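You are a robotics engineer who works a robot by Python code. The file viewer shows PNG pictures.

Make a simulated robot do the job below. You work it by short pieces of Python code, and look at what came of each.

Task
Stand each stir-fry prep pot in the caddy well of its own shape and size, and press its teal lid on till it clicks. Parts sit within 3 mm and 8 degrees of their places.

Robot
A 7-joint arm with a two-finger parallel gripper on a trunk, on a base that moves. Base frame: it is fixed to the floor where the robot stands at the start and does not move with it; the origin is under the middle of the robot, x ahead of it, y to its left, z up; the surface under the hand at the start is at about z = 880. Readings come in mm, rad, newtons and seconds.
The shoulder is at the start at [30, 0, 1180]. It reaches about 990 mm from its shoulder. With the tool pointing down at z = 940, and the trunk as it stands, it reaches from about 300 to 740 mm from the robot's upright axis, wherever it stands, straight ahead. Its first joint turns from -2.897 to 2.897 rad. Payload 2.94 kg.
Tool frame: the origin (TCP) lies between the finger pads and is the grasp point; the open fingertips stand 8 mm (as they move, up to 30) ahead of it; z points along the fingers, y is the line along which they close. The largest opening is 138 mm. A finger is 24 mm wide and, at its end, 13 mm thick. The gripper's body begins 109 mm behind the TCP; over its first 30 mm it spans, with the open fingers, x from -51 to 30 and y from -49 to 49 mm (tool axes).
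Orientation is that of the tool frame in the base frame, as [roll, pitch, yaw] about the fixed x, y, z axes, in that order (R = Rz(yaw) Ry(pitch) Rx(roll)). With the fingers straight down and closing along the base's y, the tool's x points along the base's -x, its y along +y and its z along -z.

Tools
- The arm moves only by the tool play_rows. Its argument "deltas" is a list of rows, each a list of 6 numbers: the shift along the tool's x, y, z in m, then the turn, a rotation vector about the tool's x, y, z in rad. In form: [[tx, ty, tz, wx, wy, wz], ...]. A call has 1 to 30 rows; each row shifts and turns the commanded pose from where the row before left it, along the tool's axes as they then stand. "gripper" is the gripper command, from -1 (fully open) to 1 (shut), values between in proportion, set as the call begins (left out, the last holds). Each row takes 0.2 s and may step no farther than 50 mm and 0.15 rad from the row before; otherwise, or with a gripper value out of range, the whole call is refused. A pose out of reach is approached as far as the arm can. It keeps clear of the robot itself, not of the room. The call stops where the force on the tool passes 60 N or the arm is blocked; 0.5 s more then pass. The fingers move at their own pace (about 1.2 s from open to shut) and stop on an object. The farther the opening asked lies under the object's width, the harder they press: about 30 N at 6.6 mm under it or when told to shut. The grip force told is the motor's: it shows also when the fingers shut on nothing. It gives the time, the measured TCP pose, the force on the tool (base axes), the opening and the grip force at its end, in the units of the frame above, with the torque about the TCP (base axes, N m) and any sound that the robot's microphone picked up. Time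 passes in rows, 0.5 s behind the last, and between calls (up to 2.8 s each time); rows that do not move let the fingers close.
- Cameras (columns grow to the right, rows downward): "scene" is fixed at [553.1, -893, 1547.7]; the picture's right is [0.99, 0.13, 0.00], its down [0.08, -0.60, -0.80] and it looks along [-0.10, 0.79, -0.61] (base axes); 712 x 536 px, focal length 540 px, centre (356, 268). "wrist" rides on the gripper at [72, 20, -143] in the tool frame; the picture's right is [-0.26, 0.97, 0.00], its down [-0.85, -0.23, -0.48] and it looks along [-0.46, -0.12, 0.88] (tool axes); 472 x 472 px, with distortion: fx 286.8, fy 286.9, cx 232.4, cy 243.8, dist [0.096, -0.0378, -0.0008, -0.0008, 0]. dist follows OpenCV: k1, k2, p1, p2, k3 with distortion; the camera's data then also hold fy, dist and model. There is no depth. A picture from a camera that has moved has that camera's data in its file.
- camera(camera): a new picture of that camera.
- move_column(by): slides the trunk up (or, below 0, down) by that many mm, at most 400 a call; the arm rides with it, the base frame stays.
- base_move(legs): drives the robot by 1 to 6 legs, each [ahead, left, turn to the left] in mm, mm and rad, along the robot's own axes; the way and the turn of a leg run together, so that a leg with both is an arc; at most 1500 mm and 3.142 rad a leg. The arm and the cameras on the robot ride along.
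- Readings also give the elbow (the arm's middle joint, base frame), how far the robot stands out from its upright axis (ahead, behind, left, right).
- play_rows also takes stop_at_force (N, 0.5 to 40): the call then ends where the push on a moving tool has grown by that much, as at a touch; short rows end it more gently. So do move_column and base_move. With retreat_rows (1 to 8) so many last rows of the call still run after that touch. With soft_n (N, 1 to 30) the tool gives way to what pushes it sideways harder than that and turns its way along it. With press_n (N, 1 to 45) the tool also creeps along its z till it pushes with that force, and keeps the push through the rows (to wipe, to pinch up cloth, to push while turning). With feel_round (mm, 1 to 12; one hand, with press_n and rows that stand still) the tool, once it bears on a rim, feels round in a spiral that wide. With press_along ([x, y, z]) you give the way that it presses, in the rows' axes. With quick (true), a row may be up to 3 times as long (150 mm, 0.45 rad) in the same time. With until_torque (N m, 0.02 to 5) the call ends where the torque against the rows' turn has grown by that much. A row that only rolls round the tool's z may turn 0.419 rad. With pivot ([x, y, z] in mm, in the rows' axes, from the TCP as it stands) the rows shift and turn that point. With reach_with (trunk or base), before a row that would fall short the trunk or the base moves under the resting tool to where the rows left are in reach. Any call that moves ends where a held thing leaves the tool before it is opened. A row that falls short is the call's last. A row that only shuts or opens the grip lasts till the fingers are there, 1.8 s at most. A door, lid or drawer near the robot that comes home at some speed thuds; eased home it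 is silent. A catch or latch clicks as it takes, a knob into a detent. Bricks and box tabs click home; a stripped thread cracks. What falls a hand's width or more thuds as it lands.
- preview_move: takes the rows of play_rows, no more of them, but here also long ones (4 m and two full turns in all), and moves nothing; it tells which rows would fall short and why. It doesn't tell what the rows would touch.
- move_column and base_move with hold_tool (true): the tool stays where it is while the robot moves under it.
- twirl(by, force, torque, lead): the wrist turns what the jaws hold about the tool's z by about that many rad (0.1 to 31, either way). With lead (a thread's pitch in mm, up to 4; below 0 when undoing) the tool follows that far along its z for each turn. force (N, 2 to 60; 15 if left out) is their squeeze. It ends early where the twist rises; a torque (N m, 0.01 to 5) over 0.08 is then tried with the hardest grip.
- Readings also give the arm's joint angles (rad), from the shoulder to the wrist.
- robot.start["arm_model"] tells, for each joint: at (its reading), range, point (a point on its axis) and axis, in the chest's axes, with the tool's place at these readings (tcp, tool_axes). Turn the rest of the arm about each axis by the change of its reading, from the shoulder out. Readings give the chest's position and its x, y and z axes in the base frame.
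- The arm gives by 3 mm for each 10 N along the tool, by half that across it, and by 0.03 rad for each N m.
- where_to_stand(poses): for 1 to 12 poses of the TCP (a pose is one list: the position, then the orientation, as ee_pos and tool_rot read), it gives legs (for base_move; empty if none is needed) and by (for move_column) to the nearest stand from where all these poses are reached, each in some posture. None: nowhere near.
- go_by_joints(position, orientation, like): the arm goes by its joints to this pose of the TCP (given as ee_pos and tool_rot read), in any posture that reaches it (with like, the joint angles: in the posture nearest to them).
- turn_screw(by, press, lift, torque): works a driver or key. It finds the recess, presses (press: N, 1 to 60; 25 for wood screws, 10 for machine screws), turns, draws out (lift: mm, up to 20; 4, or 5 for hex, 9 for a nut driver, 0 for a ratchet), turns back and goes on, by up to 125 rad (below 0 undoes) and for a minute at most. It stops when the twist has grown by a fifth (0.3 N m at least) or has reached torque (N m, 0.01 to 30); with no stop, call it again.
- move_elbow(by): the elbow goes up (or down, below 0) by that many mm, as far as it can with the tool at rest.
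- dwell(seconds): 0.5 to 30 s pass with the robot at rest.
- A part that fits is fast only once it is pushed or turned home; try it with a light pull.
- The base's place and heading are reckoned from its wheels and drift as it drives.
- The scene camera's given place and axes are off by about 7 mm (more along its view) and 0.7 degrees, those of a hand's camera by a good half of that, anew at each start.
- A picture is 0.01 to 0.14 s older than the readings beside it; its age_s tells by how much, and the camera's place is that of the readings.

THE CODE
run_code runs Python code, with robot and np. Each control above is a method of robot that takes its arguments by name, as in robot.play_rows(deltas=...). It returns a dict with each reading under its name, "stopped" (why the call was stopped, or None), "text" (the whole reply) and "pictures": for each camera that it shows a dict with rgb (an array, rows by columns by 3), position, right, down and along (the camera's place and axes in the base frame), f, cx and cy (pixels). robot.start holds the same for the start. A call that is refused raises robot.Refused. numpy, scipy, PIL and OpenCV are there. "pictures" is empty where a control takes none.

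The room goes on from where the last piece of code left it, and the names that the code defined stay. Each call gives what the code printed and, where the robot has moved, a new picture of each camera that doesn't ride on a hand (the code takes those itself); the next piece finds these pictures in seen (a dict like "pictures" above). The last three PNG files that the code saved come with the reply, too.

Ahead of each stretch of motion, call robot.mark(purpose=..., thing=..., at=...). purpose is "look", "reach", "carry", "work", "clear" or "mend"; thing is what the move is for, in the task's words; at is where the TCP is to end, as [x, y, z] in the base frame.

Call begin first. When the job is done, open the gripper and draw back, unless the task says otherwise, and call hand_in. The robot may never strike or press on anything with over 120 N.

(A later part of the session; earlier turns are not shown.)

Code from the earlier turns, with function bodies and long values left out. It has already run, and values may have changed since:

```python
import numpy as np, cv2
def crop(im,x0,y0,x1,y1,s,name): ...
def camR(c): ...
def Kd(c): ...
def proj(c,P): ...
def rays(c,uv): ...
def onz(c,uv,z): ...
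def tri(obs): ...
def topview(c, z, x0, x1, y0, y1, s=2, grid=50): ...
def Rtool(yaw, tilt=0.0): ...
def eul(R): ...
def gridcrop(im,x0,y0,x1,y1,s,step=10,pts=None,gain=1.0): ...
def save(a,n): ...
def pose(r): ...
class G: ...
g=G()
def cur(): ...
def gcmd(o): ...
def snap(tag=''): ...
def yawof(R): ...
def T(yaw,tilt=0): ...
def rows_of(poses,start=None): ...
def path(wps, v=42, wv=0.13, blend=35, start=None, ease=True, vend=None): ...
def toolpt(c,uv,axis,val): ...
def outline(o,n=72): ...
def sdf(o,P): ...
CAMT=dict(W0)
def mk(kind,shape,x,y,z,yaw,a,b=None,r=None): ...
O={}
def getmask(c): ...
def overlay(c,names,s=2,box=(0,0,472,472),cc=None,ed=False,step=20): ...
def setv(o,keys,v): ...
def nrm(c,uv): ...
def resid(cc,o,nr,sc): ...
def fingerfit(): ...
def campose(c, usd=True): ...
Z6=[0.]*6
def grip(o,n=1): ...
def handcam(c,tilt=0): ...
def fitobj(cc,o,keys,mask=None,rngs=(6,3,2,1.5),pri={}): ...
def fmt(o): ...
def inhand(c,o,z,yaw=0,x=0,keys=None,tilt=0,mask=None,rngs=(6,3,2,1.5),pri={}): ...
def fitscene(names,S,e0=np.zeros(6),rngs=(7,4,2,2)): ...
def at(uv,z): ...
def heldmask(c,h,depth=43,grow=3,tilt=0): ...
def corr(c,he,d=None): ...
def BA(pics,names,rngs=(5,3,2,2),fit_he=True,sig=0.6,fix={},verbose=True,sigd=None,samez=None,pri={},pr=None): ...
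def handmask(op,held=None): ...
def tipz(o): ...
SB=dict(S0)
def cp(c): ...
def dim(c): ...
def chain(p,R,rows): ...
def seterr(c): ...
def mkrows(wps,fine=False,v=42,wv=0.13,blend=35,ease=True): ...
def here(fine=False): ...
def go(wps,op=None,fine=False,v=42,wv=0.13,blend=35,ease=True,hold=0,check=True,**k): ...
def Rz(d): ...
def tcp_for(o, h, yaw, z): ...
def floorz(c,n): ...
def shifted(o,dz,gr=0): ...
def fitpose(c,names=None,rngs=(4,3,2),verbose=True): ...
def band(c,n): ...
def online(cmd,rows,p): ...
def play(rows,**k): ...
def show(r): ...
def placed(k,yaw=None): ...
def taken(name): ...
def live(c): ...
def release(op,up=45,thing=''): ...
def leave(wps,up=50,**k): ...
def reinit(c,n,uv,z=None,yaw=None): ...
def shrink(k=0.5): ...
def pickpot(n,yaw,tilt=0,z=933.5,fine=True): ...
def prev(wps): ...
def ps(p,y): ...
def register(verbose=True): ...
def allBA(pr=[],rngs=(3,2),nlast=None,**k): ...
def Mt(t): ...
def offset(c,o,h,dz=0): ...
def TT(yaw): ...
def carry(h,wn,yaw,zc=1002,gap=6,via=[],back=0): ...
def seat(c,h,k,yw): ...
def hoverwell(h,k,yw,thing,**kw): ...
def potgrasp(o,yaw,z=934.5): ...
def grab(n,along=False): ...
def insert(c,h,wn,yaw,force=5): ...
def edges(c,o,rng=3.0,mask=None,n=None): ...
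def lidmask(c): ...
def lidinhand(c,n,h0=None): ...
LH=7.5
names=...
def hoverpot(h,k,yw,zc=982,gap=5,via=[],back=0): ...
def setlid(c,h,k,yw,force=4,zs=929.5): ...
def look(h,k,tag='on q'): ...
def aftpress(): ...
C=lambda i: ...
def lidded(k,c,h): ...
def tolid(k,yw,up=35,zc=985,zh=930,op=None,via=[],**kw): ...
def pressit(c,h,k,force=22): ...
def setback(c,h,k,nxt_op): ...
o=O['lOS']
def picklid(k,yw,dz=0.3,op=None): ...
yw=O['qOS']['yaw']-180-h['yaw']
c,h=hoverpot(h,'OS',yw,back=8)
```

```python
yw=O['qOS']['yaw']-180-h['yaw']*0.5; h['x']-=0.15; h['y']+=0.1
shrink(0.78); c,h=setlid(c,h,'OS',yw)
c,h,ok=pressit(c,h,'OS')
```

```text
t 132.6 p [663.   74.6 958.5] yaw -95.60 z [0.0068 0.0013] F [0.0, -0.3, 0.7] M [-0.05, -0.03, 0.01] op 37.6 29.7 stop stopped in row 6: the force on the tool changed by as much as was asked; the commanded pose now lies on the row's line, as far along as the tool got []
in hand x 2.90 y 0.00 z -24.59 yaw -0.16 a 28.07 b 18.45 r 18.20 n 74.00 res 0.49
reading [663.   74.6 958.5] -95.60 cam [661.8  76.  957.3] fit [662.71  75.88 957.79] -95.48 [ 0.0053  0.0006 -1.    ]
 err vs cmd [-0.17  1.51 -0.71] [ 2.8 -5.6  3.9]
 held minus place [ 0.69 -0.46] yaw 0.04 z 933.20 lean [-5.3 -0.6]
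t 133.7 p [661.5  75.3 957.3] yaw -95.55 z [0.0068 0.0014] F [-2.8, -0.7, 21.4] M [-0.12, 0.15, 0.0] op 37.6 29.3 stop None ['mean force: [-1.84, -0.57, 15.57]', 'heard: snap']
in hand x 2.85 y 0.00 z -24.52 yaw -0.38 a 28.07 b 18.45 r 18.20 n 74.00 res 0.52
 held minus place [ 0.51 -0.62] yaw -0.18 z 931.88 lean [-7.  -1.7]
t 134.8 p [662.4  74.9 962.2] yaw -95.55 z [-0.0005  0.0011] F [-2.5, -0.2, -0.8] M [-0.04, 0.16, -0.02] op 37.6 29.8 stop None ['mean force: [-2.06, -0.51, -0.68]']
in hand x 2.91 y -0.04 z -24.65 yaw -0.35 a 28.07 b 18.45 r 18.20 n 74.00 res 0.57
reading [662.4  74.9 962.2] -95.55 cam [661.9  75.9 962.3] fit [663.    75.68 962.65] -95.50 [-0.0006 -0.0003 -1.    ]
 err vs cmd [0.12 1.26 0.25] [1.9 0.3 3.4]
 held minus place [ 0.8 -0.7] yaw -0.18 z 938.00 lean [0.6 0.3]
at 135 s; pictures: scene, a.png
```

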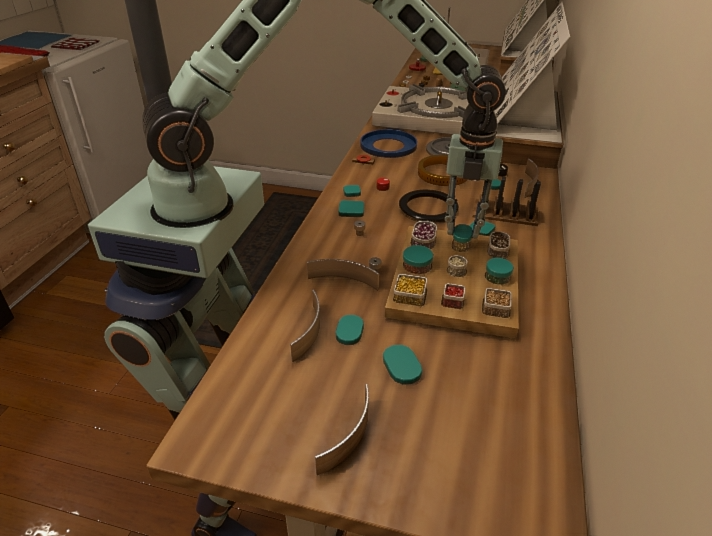

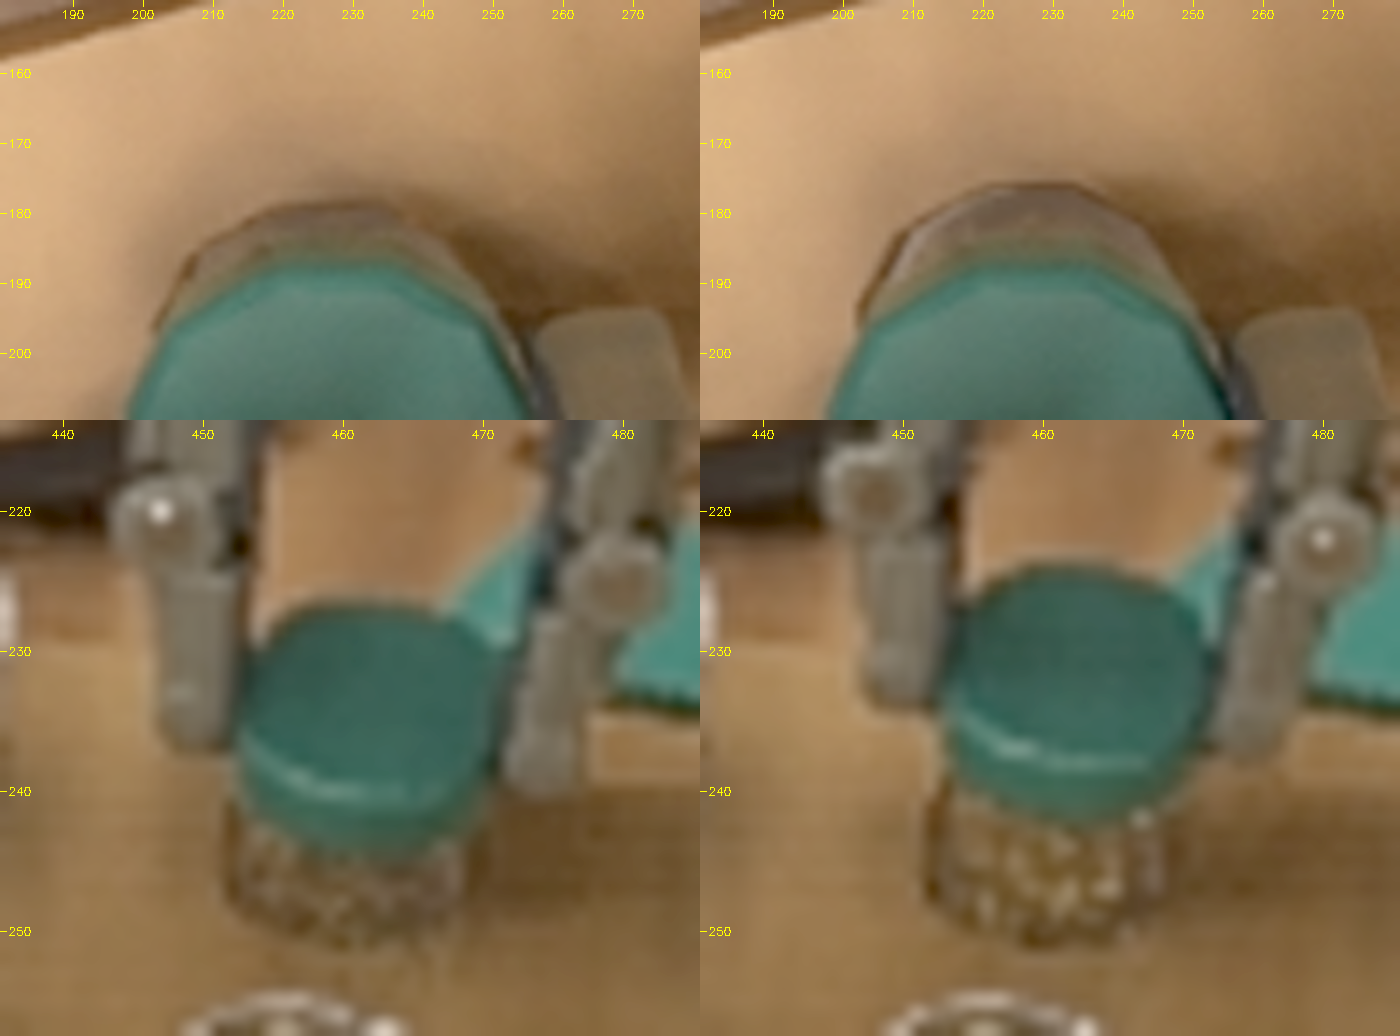

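```python
def setback(c,h,k,nxt_op):
    p,R=campose(c); cpz=[q for q in g.pics if q['tag']=='pressed q'+k][-1]; dz=p[2]-campose(cpz)[0][2]+1.0
    F=np.array(g.last['mean force'] if 'mean force' in g.last else g.last['contact_force'])
    sh=g.cmd[1].T@np.r_[np.clip(0.25*F[:2],-.7,.7),-dz]/1000
    robot.mark(purpose='work',thing='%s prep pot with its teal lid'%names[k],at=(p-[0,0,dz]).tolist())
    r=play([[*map(float,sh),0,0,0]]); lidded(k,c,h)
    release(nxt_op,thing='teal lid of the %s pot'%names[k])
setback(c,h,'OS',50)
g.emean=(np.array([0.5,0.7,-0.3]),np.array([1,-3,1.5])*1e-3)
c=tolid('OL',O['lOL']['yaw'],zc=980)
```

```text
t 135.4 p [662.   74.5 956.1] yaw -95.60 z [0.0028 0.0017] F [-1.5, -0.1, 1.5] M [-0.03, 0.04, -0.02] op 37.6 29.5 stop None []
t 136.0 p [662.2  74.2 956.9] yaw -95.60 z [0.0048 0.0015] F [0.0, 1.0, -0.4] M [-0.01, -0.02, -0.01] op 50.1 0.1 stop None ['mean force: [0.04, 0.04, 0.58]']
t 138.9 p [ 559.4 -264.1  928.6] yaw -63.75 z [-0.0063  0.0002] F [-0.4, 1.1, 0.1] M [0.02, 0.05, 0.0] op 50.1 0.0 stop None []
he [ 1.83 -0.35 -2.77] [ 5.67 -3.23  6.64] +- [0.16 0.43 0.74] [0.38 0.36 0.37]
 pic 57 hover lOL [-0.99  0.22 -0.01] [-0.4  -0.91  0.16] lOM:82/0.51 lOL:75/0.45
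lOL x 560.71(0.18) y -261.40(0.18) z 887.86(0.85) yaw -63.73(0.20) a 40.57(0.09) b 26.44(0.06) r 25.82(0.20)
register [-0.02 -0.01  0.01] -0.01 mrad
reading [ 559.4 -264.1  928.6] -63.75 cam [ 560.7 -263.1  927.4] fit [ 559.69 -263.52  927.58] -63.81 [-0.0046 -0.0017 -1.    ]
 err vs cmd [-0.48 -1.38 -2.72] [-0.7  1.6 -1. ]
at 139 s; pictures: scene, b.png
```

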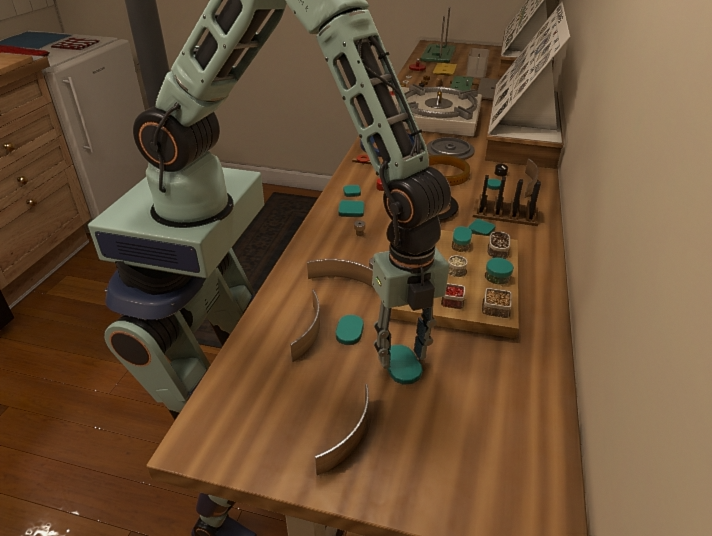

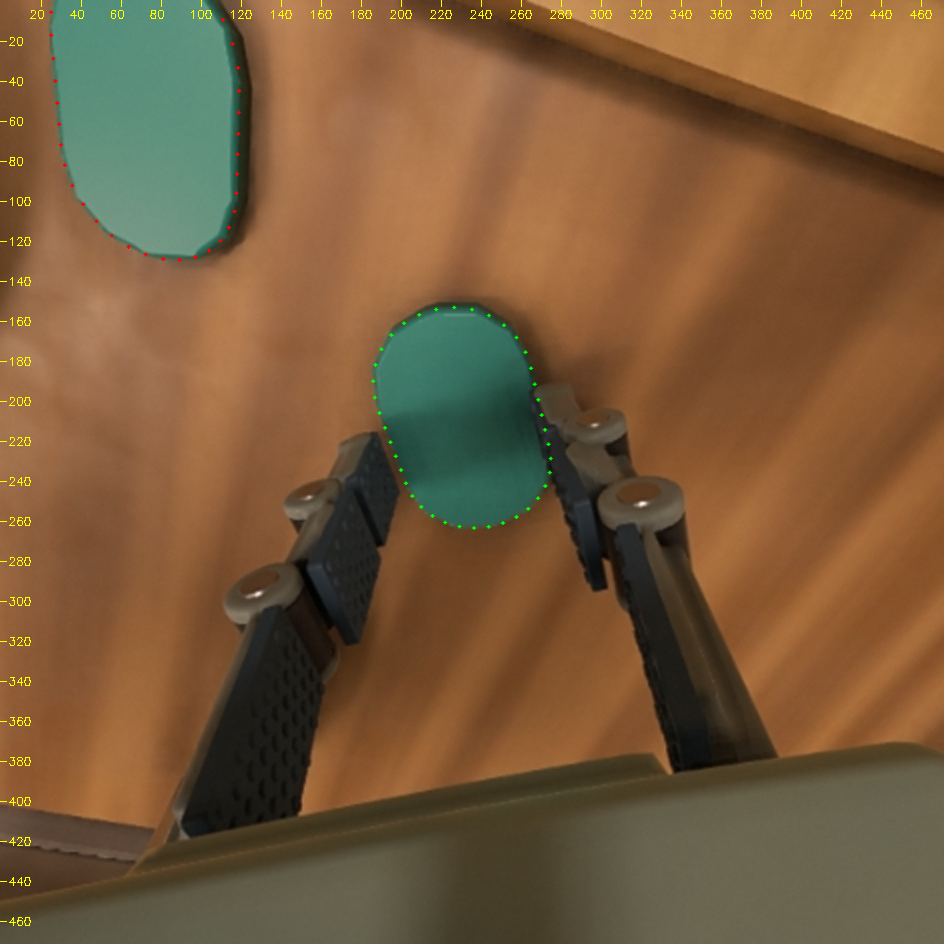

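```python
def picklid(k,yw,dz=0.3,op=None,v=10):
    o=O['l'+k]; wd=2*o['b']+0.5; z=o['z']-LH+tipz(wd)+dz
    shrink(0.55); r=go([((o['x'],o['y'],z),TT(yw))],fine=True,v=v,op=op); taken('l'+k)
    r=grip(0); c=snap('grip l'+k); h=lidinhand(c,'l'+k); fitpose(c,verbose=False); seterr(c); print('lid shoulder z %.2f'%(campose(c)[0][2]+h['z']))
    save(overlay(c,[h],6,(150,150,310,290),cc=handcam(c)),'c.png')
    assert g.last['finger_force']>20 and abs(g.last['opening']-wd)<2 and abs(h['x'])<4 and h['z']>-25 and abs(h['yaw'])<3
    return c,h
c,h=picklid('OL',O['lOL']['yaw'],op=67,v=5)
yw=O['qOL']['yaw']-180-h['yaw']
c,h=hoverpot(h,'OL',yw,zc=985)
```

```text
t 140.3 p [ 561.3 -261.7  910.7] yaw -63.80 z [0.0041 0.002 ] F [-0.2, 0.2, 0.0] M [0.02, 0.02, 0.01] op 66.8 0.1 stop None []
t 141.4 p [ 561.3 -261.3  910.7] yaw -63.80 z [0.005  0.0002] F [-0.1, 0.3, -0.1] M [0.01, -0.02, 0.02] op 53.2 29.8 stop None ['mean force: [-0.04, -0.01, -0.02]']
in hand x 0.16 y 0.30 z -22.69 yaw -0.14 a 40.57 b 26.44 r 25.82 n 110.00 res 0.47
reading [ 561.3 -261.3  910.7] -63.80 cam [ 562.  -260.7  910.1] fit [ 561.23 -260.96  910.18] -63.84 [ 0.0036 -0.     -1.    ]
 err vs cmd [ 0.46 -0.01 -0.96] [ 0.  -4.  -1.8]
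lid shoulder z 887.49
t 144.2 p [585.8  78.8 967.4] yaw -95.43 z [-0.0049 -0.0026] F [0.4, 1.3, -0.1] M [0.02, -0.01, 0.01] op 53.2 29.8 stop None []
in hand x 0.24 y 0.26 z -22.66 yaw -1.00 a 40.57 b 26.44 r 25.82 n 102.00 res 0.59
he [ 1.75 -0.37 -2.79] [ 5.55 -3.11  6.58] +- [0.15 0.43 0.74] [0.37 0.35 0.36]
 pic 59 hover qOL [-0.12 -0.32 -1.1 ] [-0.67  0.9  -0.59] lSM:24/0.14 qOM:45/0.37 qSL:20/0.10 qSM:19/0.17 kRM:38/0.45 kRL:75/0.65 kOS:69/0.34
qOL x 584.59(0.16) y 79.82(0.15) z 930.20(0.85) yaw 84.45(0.14)
register [-0.02  0.    0.02] -0.00 mrad
reading [585.8  78.8 967.4] -95.43 cam [585.2  79.5 965.5] fit [585.53  80.13 966.37] -95.48 [-0.0038 -0.0038 -1.    ]
 err vs cmd [1.67 0.76 0.58] [-2.8  0.8  0.1]
in hand x 0.23 y 0.20 z -22.65 yaw -0.99 a 40.57 b 26.44 r 25.81 n 102.00 res 0.59
 held minus place [ 0.98 -0.05] yaw -0.93 z 943.72 lean [3.8 3.8]
at 144 s; pictures: scene, c.png, b.png, a.png
```

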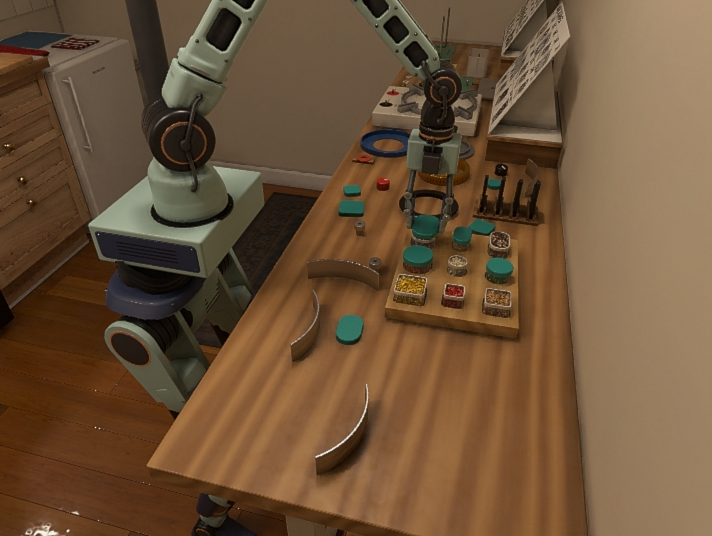

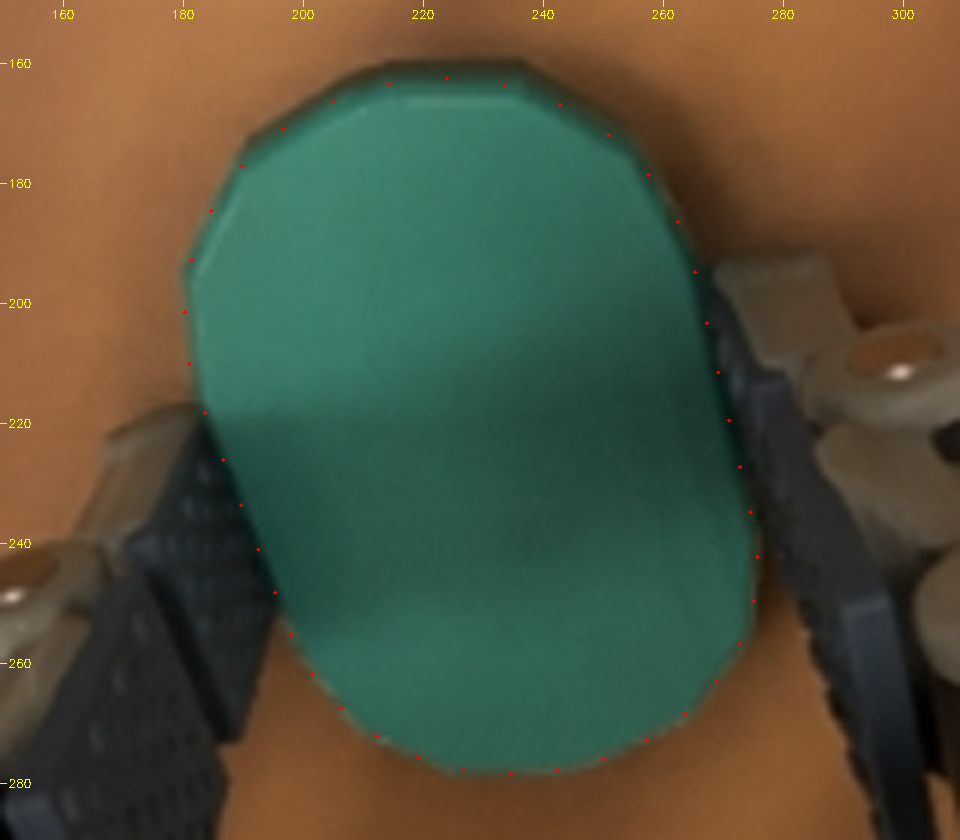

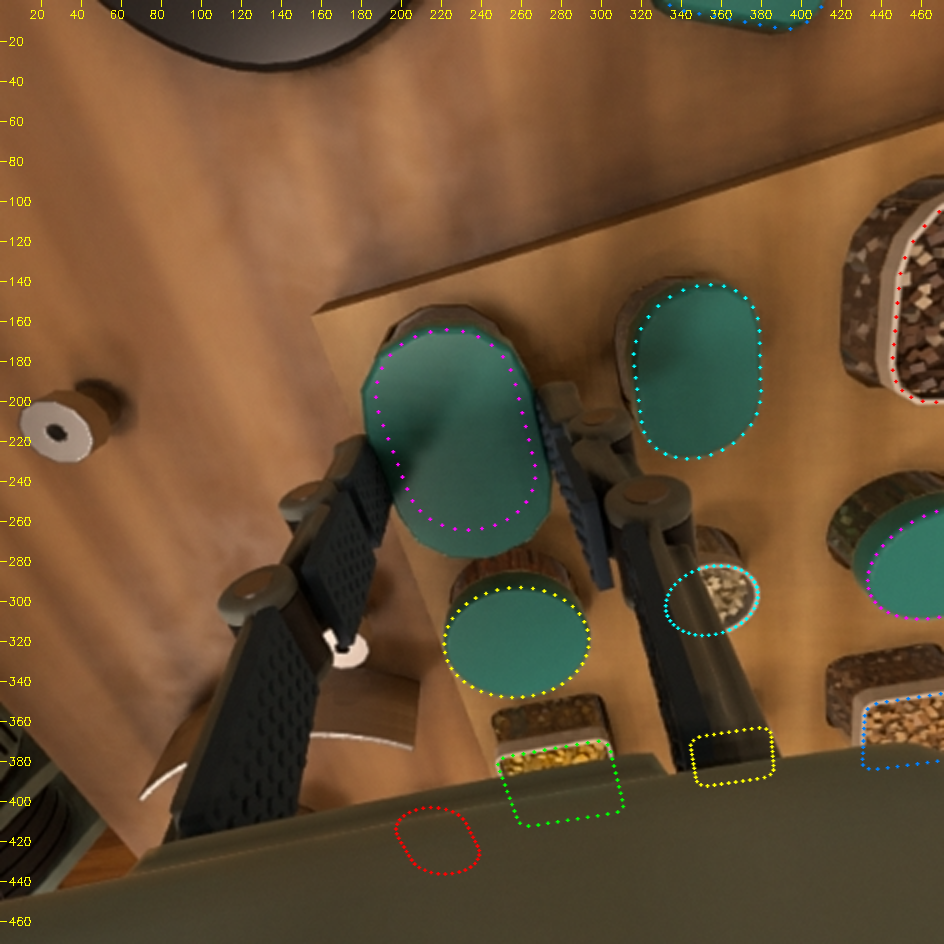

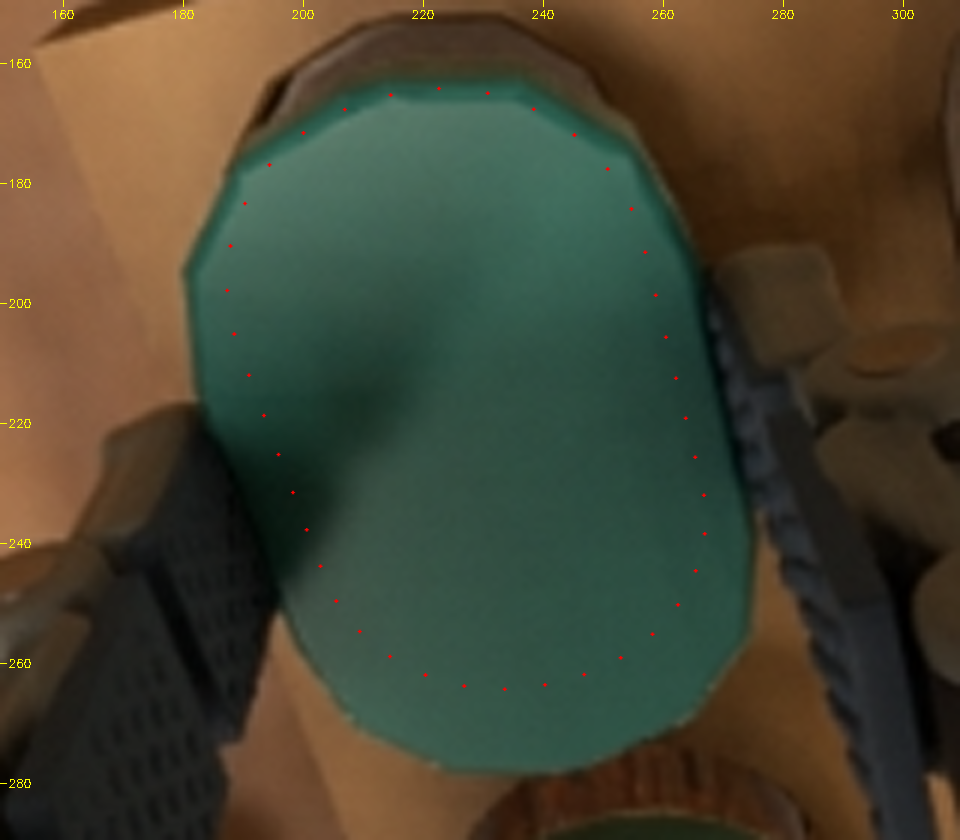

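```python
yw=O['qOL']['yaw']-180; h['yaw']=0
shrink(0.7); c,h=setlid(c,h,'OL',yw)
c,h,ok=pressit(c,h,'OL')
```

```text
t 146.0 p [582.2  79.  956.7] yaw -95.49 z [0.0024 0.0078] F [-0.3, 0.4, 1.2] M [-0.03, -0.01, -0.02] op 53.2 29.7 stop stopped in row 6: the force on the tool changed by as much as was asked; the commanded pose now lies on the row's line, as far along as the tool got []
in hand x 0.22 y 0.16 z -22.65 yaw -0.85 a 40.57 b 26.44 r 25.81 n 102.00 res 0.58
reading [582.2  79.  956.7] -95.49 cam [583.1  80.3 956.5] fit [583.1   80.32 956.64] -95.46 [ 0.0045  0.0052 -1.    ]
 err vs cmd [-0.01  1.   -0.06] [ 3.5 -4.8  2.1]
 held minus place [-1.28  0.39] yaw -0.76 z 933.99 lean [-4.5 -5.2]
t 147.1 p [583.   79.4 953.9] yaw -95.49 z [0.0059 0.0025] F [-2.6, 0.5, 22.0] M [-0.22, 0.16, 0.01] op 53.2 29.7 stop None ['mean force: [-1.38, -0.01, 15.4]', 'heard: snap']
in hand x 0.28 y 0.11 z -22.69 yaw -0.64 a 40.57 b 26.44 r 25.81 n 101.00 res 0.57
 held minus place [-0.96  0.18] yaw -0.57 z 932.51 lean [-6.3 -1.9]
t 148.2 p [583.9  80.1 960.9] yaw -95.49 z [0.0028 0.0017] F [-0.2, 0.1, -0.5] M [0.0, -0.02, 0.02] op 53.2 29.8 stop None ['mean force: [0.12, -0.45, -1.53]']
in hand x 0.22 y 0.18 z -22.58 yaw -0.89 a 40.57 b 26.44 r 25.81 n 102.00 res 0.62
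reading [583.9  80.1 960.9] -95.49 cam [585.   81.9 961. ] fit [583.9   81.37 961.12] -95.49 [ 0.001   0.0014 -1.    ]
 err vs cmd [ 0.78  2.08 -0.08] [-0.3 -1.3  1.5]
 held minus place [-0.53  1.35] yaw -0.83 z 938.54 lean [-1.  -1.4]
at 148 s; pictures: scene, a.png
```

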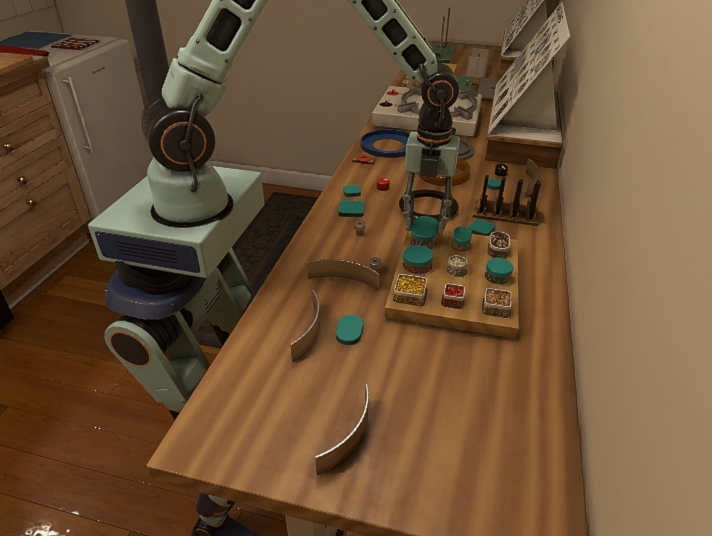

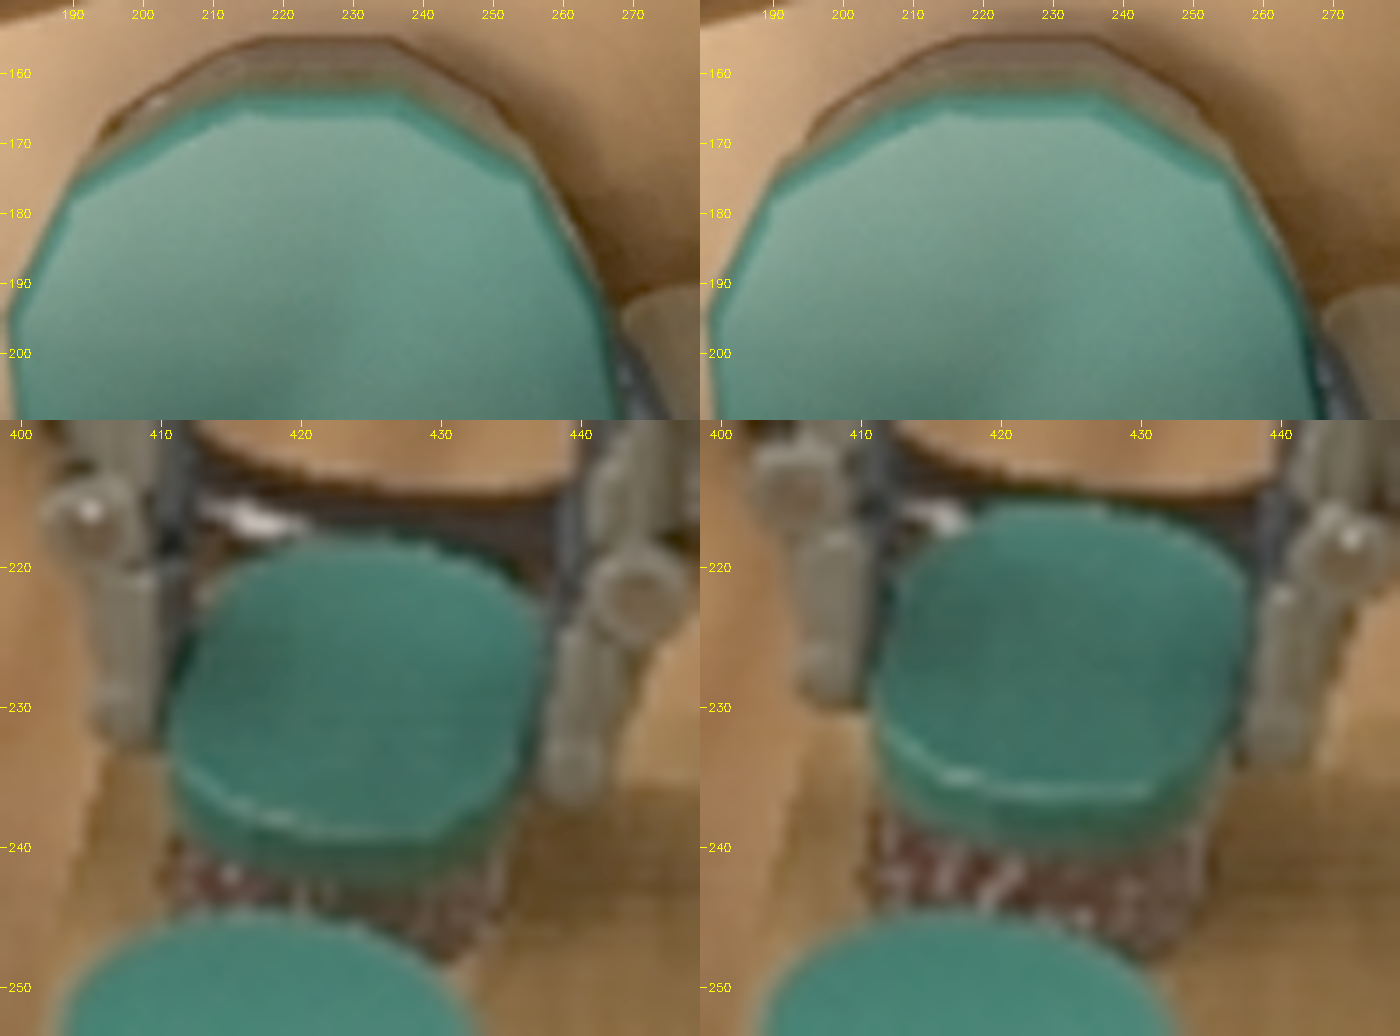

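```python
setback(c,h,'OL',60)
g.emean=(np.array([0.4,0.4,-0.5]),np.array([0.5,-2,0.5])*1e-3)
c=tolid('OM',O['lOM']['yaw']-180,zc=985,zh=934)
```

```text
t 148.9 p [584.4  80.7 955.2] yaw -95.49 z [0.0028 0.0017] F [0.2, -0.2, -0.9] M [-0.02, -0.02, -0.03] op 53.2 29.9 stop None []
t 149.4 p [583.8  80.1 955.6] yaw -95.49 z [ 0.0046 -0.0004] F [0.2, -0.6, 0.4] M [-0.03, 0.01, -0.02] op 59.9 0.0 stop None ['mean force: [0.01, -0.08, -0.31]']
t 152.1 p [ 461.2 -189.9  933.5] yaw -93.20 z [-0.0044  0.0042] F [0.0, 1.6, 0.4] M [-0.02, -0.07, 0.0] op 59.9 0.0 stop None []
he [ 1.7  -0.37 -2.76] [ 5.52 -2.99  6.5 ] +- [0.14 0.43 0.73] [0.37 0.34 0.36]
 pic 63 hover lOM [-0.58 -0.07  0.19] [-0.24 -0.15 -0.72] lOM:94/0.28 qSL:40/0.19
lOM x 463.50(0.16) y -191.62(0.17) z 887.79(0.85) yaw 86.76(0.21) a 34.32(0.10) b 22.47(0.05) r 22.06(0.24)
register [-0.01  0.01  0.01] 0.01 mrad
reading [ 461.2 -189.9  933.5] -93.20 cam [ 462.9 -190.5  934.6] fit [ 462.32 -190.42  934.44] -93.16 [-0.004  0.002 -1.   ]
 err vs cmd [-0.78  1.61 -0.06] [2.5 2.  2. ]
at 152 s; pictures: scene, b.png
```

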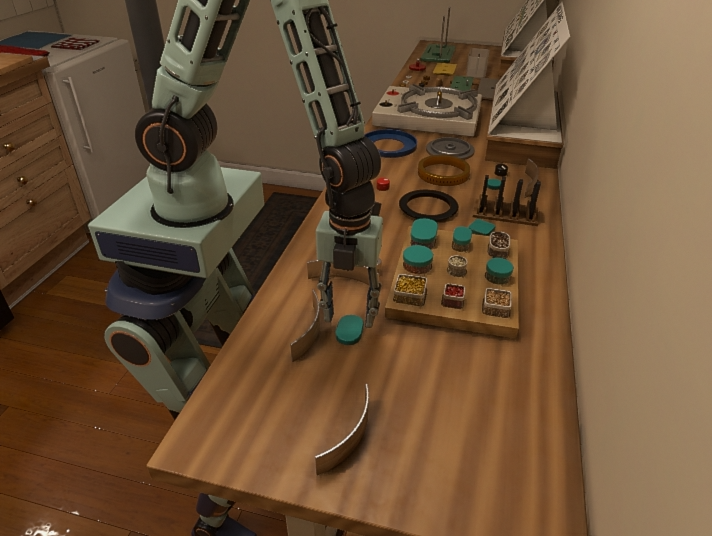

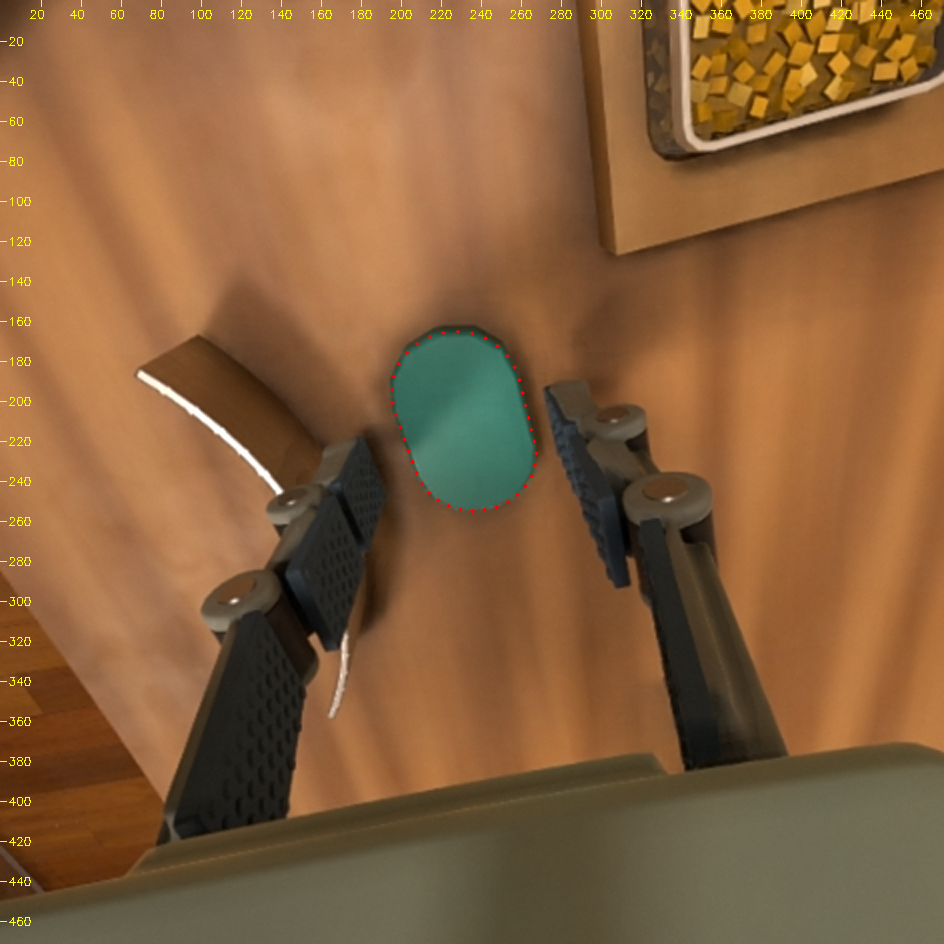

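```python
cc=corr(c,g.he,c['d']); Sp=onz(cc,[(70,186.5),(110,215),(139,244),(173,320),(165,357)],920.5); print(Sp)
A=np.c_[2*Sp[:,:2],np.ones(5)]; s_=np.linalg.lstsq(A,(Sp[:,:2]**2).sum(1),rcond=None)[0]; Rr=np.sqrt(s_[2]+s_[0]**2+s_[1]**2); print(s_[:2],Rr,'apex',s_[0]+Rr)
ct=corr(CAMT,g.he); ct['p']=np.zeros(3); ct['R']=np.eye(3)
for uv in[(133.5,255),(159,248),(322,209),(297,211),(102,302),(138,292),(355,242),(312,248)]: print(uv,np.round(toolpt(ct,uv,0,12.5),1))
```

```text
[[ 387.87239621 -135.65787142  920.5       ]
 [ 399.59085557 -157.3283903   920.5       ]
 [ 406.38734512 -179.98896415  920.5       ]
 [ 400.7053696  -243.8508185   920.5       ]
 [ 379.67919871 -276.22407419  920.5       ]]
[ 296.32065287 -201.18814475] 112.35990739071006 apex 408.68056026404145
(133.5, 255) [ 12.5 -49.3 -11.2]
(159, 248) [ 12.5 -35.1 -10.4]
(322, 209) [ 12.5  50.6 -13.1]
(297, 211) [12.5 39.5 -8. ]
(102, 302) [ 12.5 -50.7 -49.1]
(138, 292) [ 12.5 -35.2 -48.1]
(355, 242) [ 12.5  53.  -48.8]
(312, 248) [ 12.5  37.9 -46. ]
at 152 s; pictures: none, as the robot has not moved
```

```python
O['lOM']['x']+=0.6; c,h=picklid('OM',O['lOM']['yaw']-180,op=54,v=9); O['lOM']['x']-=0.6
yw=O['qOM']['yaw']-180
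c,h=hoverpot(h,'OM',yw,zc=985)
```

```text
t 153.3 p [ 464.  -193.   910.1] yaw -93.20 z [-0.0044  0.0042] F [0.5, 0.7, -0.3] M [0.02, 0.01, 0.01] op 53.5 0.0 stop None []
t 154.5 p [ 463.7 -193.5  910.4] yaw -93.25 z [ 0.0012 -0.0061] F [0.0, -0.3, -0.1] M [-0.03, 0.03, -0.02] op 46.0 29.3 stop None ['mean force: [-0.23, -0.03, 0.5]']
in hand x -0.39 y 0.21 z -22.84 yaw -0.36 a 34.32 b 22.47 r 22.06 n 105.00 res 0.54
reading [ 463.7 -193.5  910.4] -93.25 cam [ 464.2 -191.2  908.9] fit [ 464.51 -191.45  909.04] -93.30 [ 0.0013 -0.005  -1.    ]
 err vs cmd [ 0.15  1.24 -1.19] [-3.4 -1.1  0.3]
lid shoulder z 886.20
t 157.5 p [736.5  69.4 967.7] yaw -95.60 z [-0.0002  0.004 ] F [-0.3, 0.3, 0.0] M [0.0, 0.01, 0.0] op 46.0 29.6 stop None []
in hand x -0.35 y -0.08 z -22.95 yaw -0.44 a 34.32 b 22.47 r 22.06 n 94.00 res 0.50
he [ 1.77 -0.41 -2.77] [ 5.51 -2.92  6.43] +- [0.13 0.43 0.73] [0.37 0.34 0.36]
 pic 65 hover qOM [0.94 0.35 0.3 ] [-0.36  1.68 -1.1 ] lSM:88/0.15 qRS:12/0.13 kRM:49/0.37 kRL:22/0.12 kOS:43/0.32 kOL:71/0.46
qOM x 739.19(0.15) y 65.74(0.15) z 930.07(0.85) yaw 84.45(0.22)
register [ 0.   -0.    0.01] 0.01 mrad
reading [736.5  69.4 967.7] -95.60 cam [736.9  70.8 967.7] fit [737.9   69.91 967.58] -95.34 [ 0.0016  0.0024 -1.    ]
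 err vs cmd [-0.66  5.04  1.43] [ 2.9 -3.6  4.3]
in hand x -0.37 y 0.02 z -22.96 yaw -0.43 a 34.32 b 22.47 r 22.08 n 94.00 res 0.50
 held minus place [-1.19  4.6 ] yaw -0.22 z 944.62 lean [-1.6 -2.4]
at 158 s; pictures: scene, c.png, b.png, a.png
```

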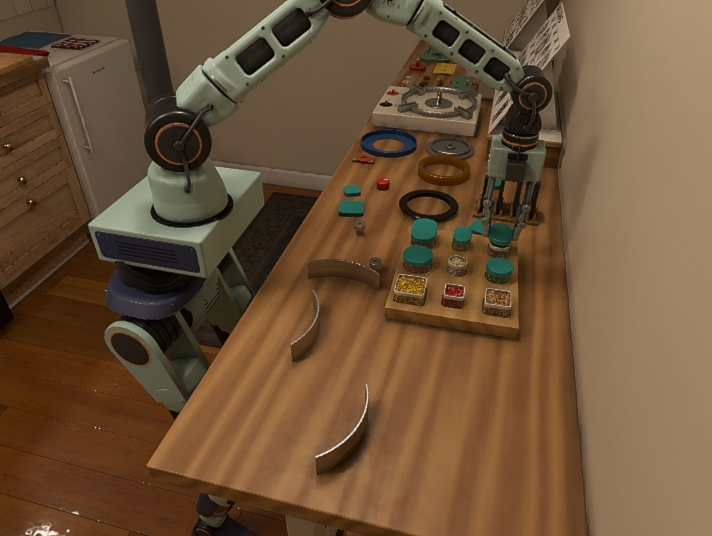

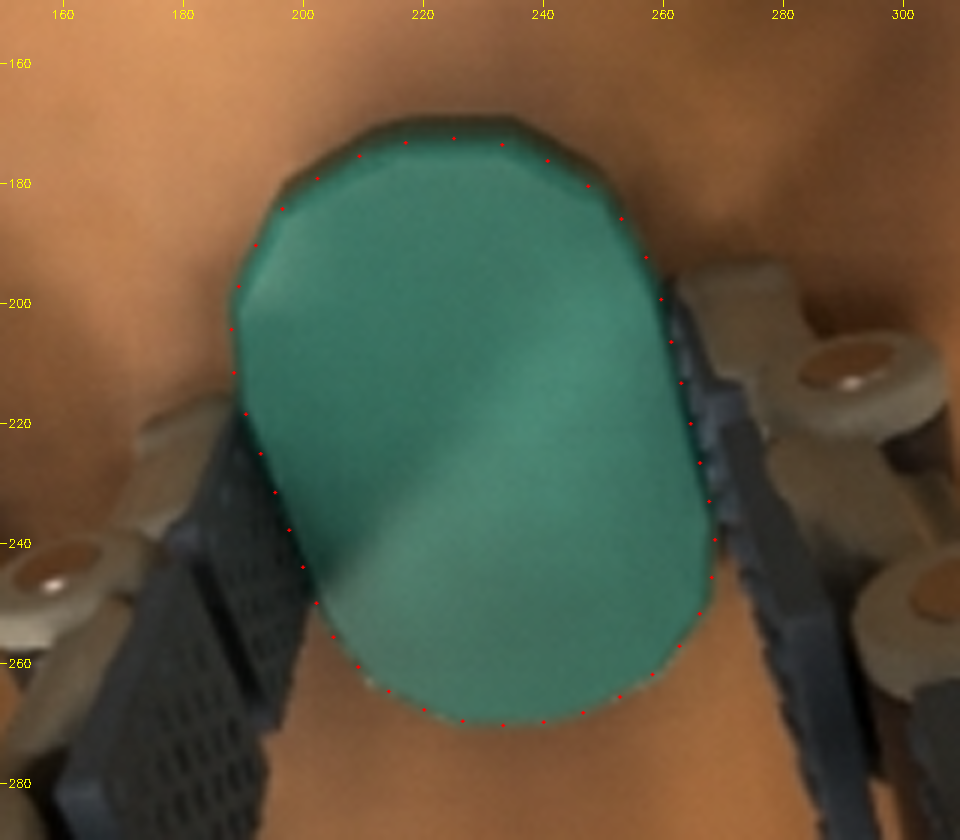

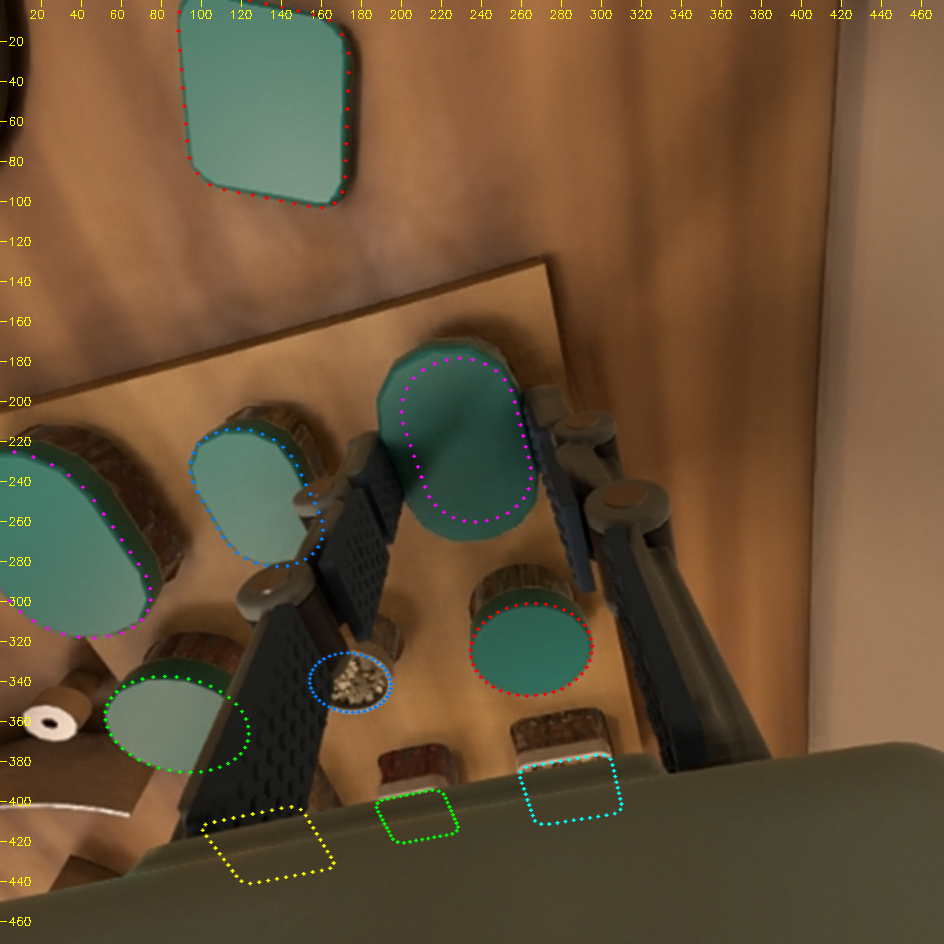

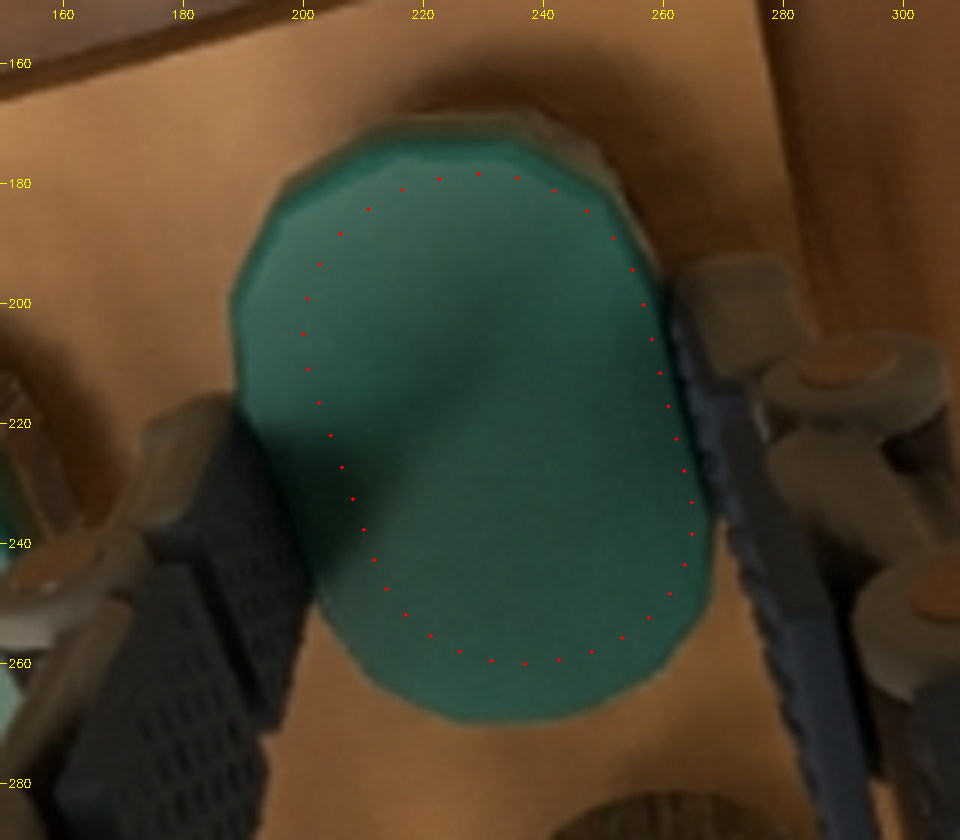

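```python
yw=O['qOM']['yaw']-180; h['yaw']=0
shrink(0.8); q=tcp_for(O['qOM'],h,yw,930.2+2.5+LH-h['z'])
r=go([(q,TT(yw))],fine=True,v=3); c,h=look(h,'OM','near q')
```

```text
t 158.6 p [738.8  63.7 962.3] yaw -95.49 z [-0.0002  0.004 ] F [-0.6, 0.7, -0.4] M [-0.01, 0.01, 0.01] op 46.0 29.7 stop None []
in hand x -0.29 y 0.02 z -23.11 yaw -0.46 a 34.32 b 22.47 r 22.08 n 94.00 res 0.50
reading [738.8  63.7 962.3] -95.49 cam [738.9  64.9 961.6] fit [738.73  64.79 962.08] -95.32 [ 0.0003  0.0018 -1.    ]
 err vs cmd [-0.86  3.52 -0.02] [ 4.2 -3.6  7.5]
 held minus place [-0.4  -0.62] yaw -0.23 z 938.98 lean [-0.3 -1.8]
at 159 s; pictures: scene, a.png
```

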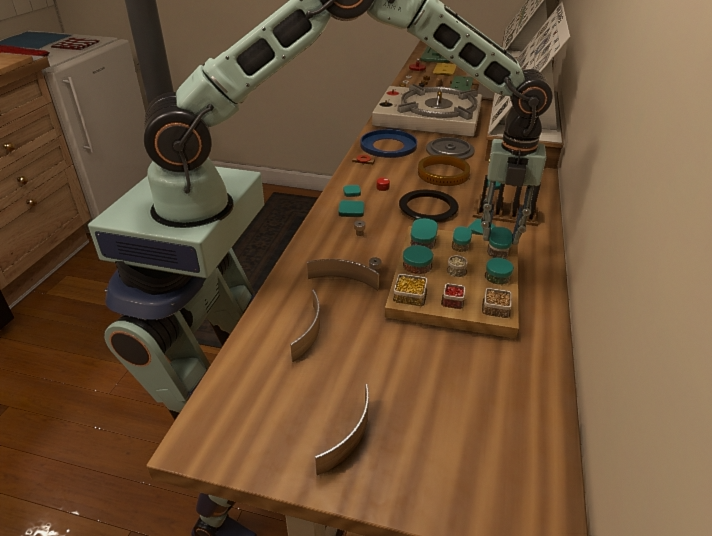

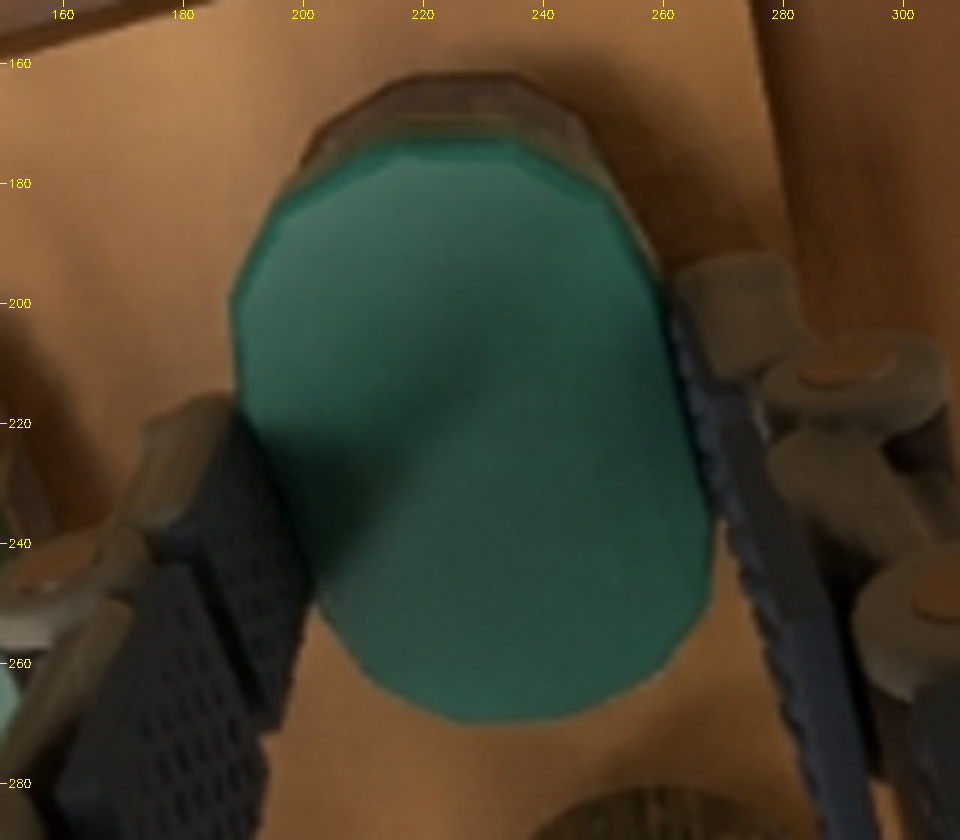

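```python
h['yaw']=0; c,h=setlid(c,h,'OM',yw)
c,h,ok=pressit(c,h,'OM')
```

```text
t 160.1 p [739.7  60.8 956.8] yaw -96.00 z [ 0.0021 -0.0052] F [0.0, 0.4, 0.7] M [0.01, 0.01, -0.01] op 46.0 29.5 stop stopped in row 4: the force on the tool changed by as much as was asked; the commanded pose now lies on the row's line, as far along as the tool got []
in hand x -0.26 y 0.05 z -23.13 yaw -0.52 a 34.32 b 22.47 r 22.08 n 96.00 res 0.57
reading [739.7  60.8 956.8] -96.00 cam [739.4  62.9 955.9] fit [739.62  63.22 956.06] -95.86 [ 0.0018 -0.0048 -1.    ]
 err vs cmd [-0.38  1.28 -0.74] [-0.6 -5.4  2.1]
 held minus place [ 0.55 -2.38] yaw -0.83 z 932.92 lean [-1.8  4.8]
t 161.4 p [738.7  62.8 955.7] yaw -95.77 z [ 0.0035 -0.0014] F [-3.3, 1.3, 22.2] M [0.03, 0.23, -0.01] op 46.0 29.9 stop None ['mean force: [-2.53, 0.5, 16.14]', 'heard: snap']
in hand x -0.27 y 0.01 z -23.09 yaw -0.50 a 34.32 b 22.47 r 22.08 n 94.00 res 0.54
 held minus place [ 0.27 -2.05] yaw -0.79 z 931.70 lean [-4.8  2.3]
t 162.5 p [738.6  62.8 960.8] yaw -95.89 z [ 0.0001 -0.005 ] F [0.3, -0.2, -0.2] M [0.01, 0.01, 0.03] op 46.0 29.4 stop None ['mean force: [-0.17, 0.18, -0.33]']
in hand x -0.23 y 0.00 z -23.21 yaw -0.61 a 34.32 b 22.47 r 22.08 n 95.00 res 0.51
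reading [738.6  62.8 960.8] -95.89 cam [739.9  63.3 963.3] fit [739.61  63.84 962.27] -95.84 [ 0.0016 -0.0056 -1.    ]
 err vs cmd [-0.44  1.82  1.48] [-1.4 -5.2  2.4]
 held minus place [ 0.49 -1.81] yaw -0.91 z 939.06 lean [-1.6  5.6]
at 163 s; pictures: scene, a.png
```

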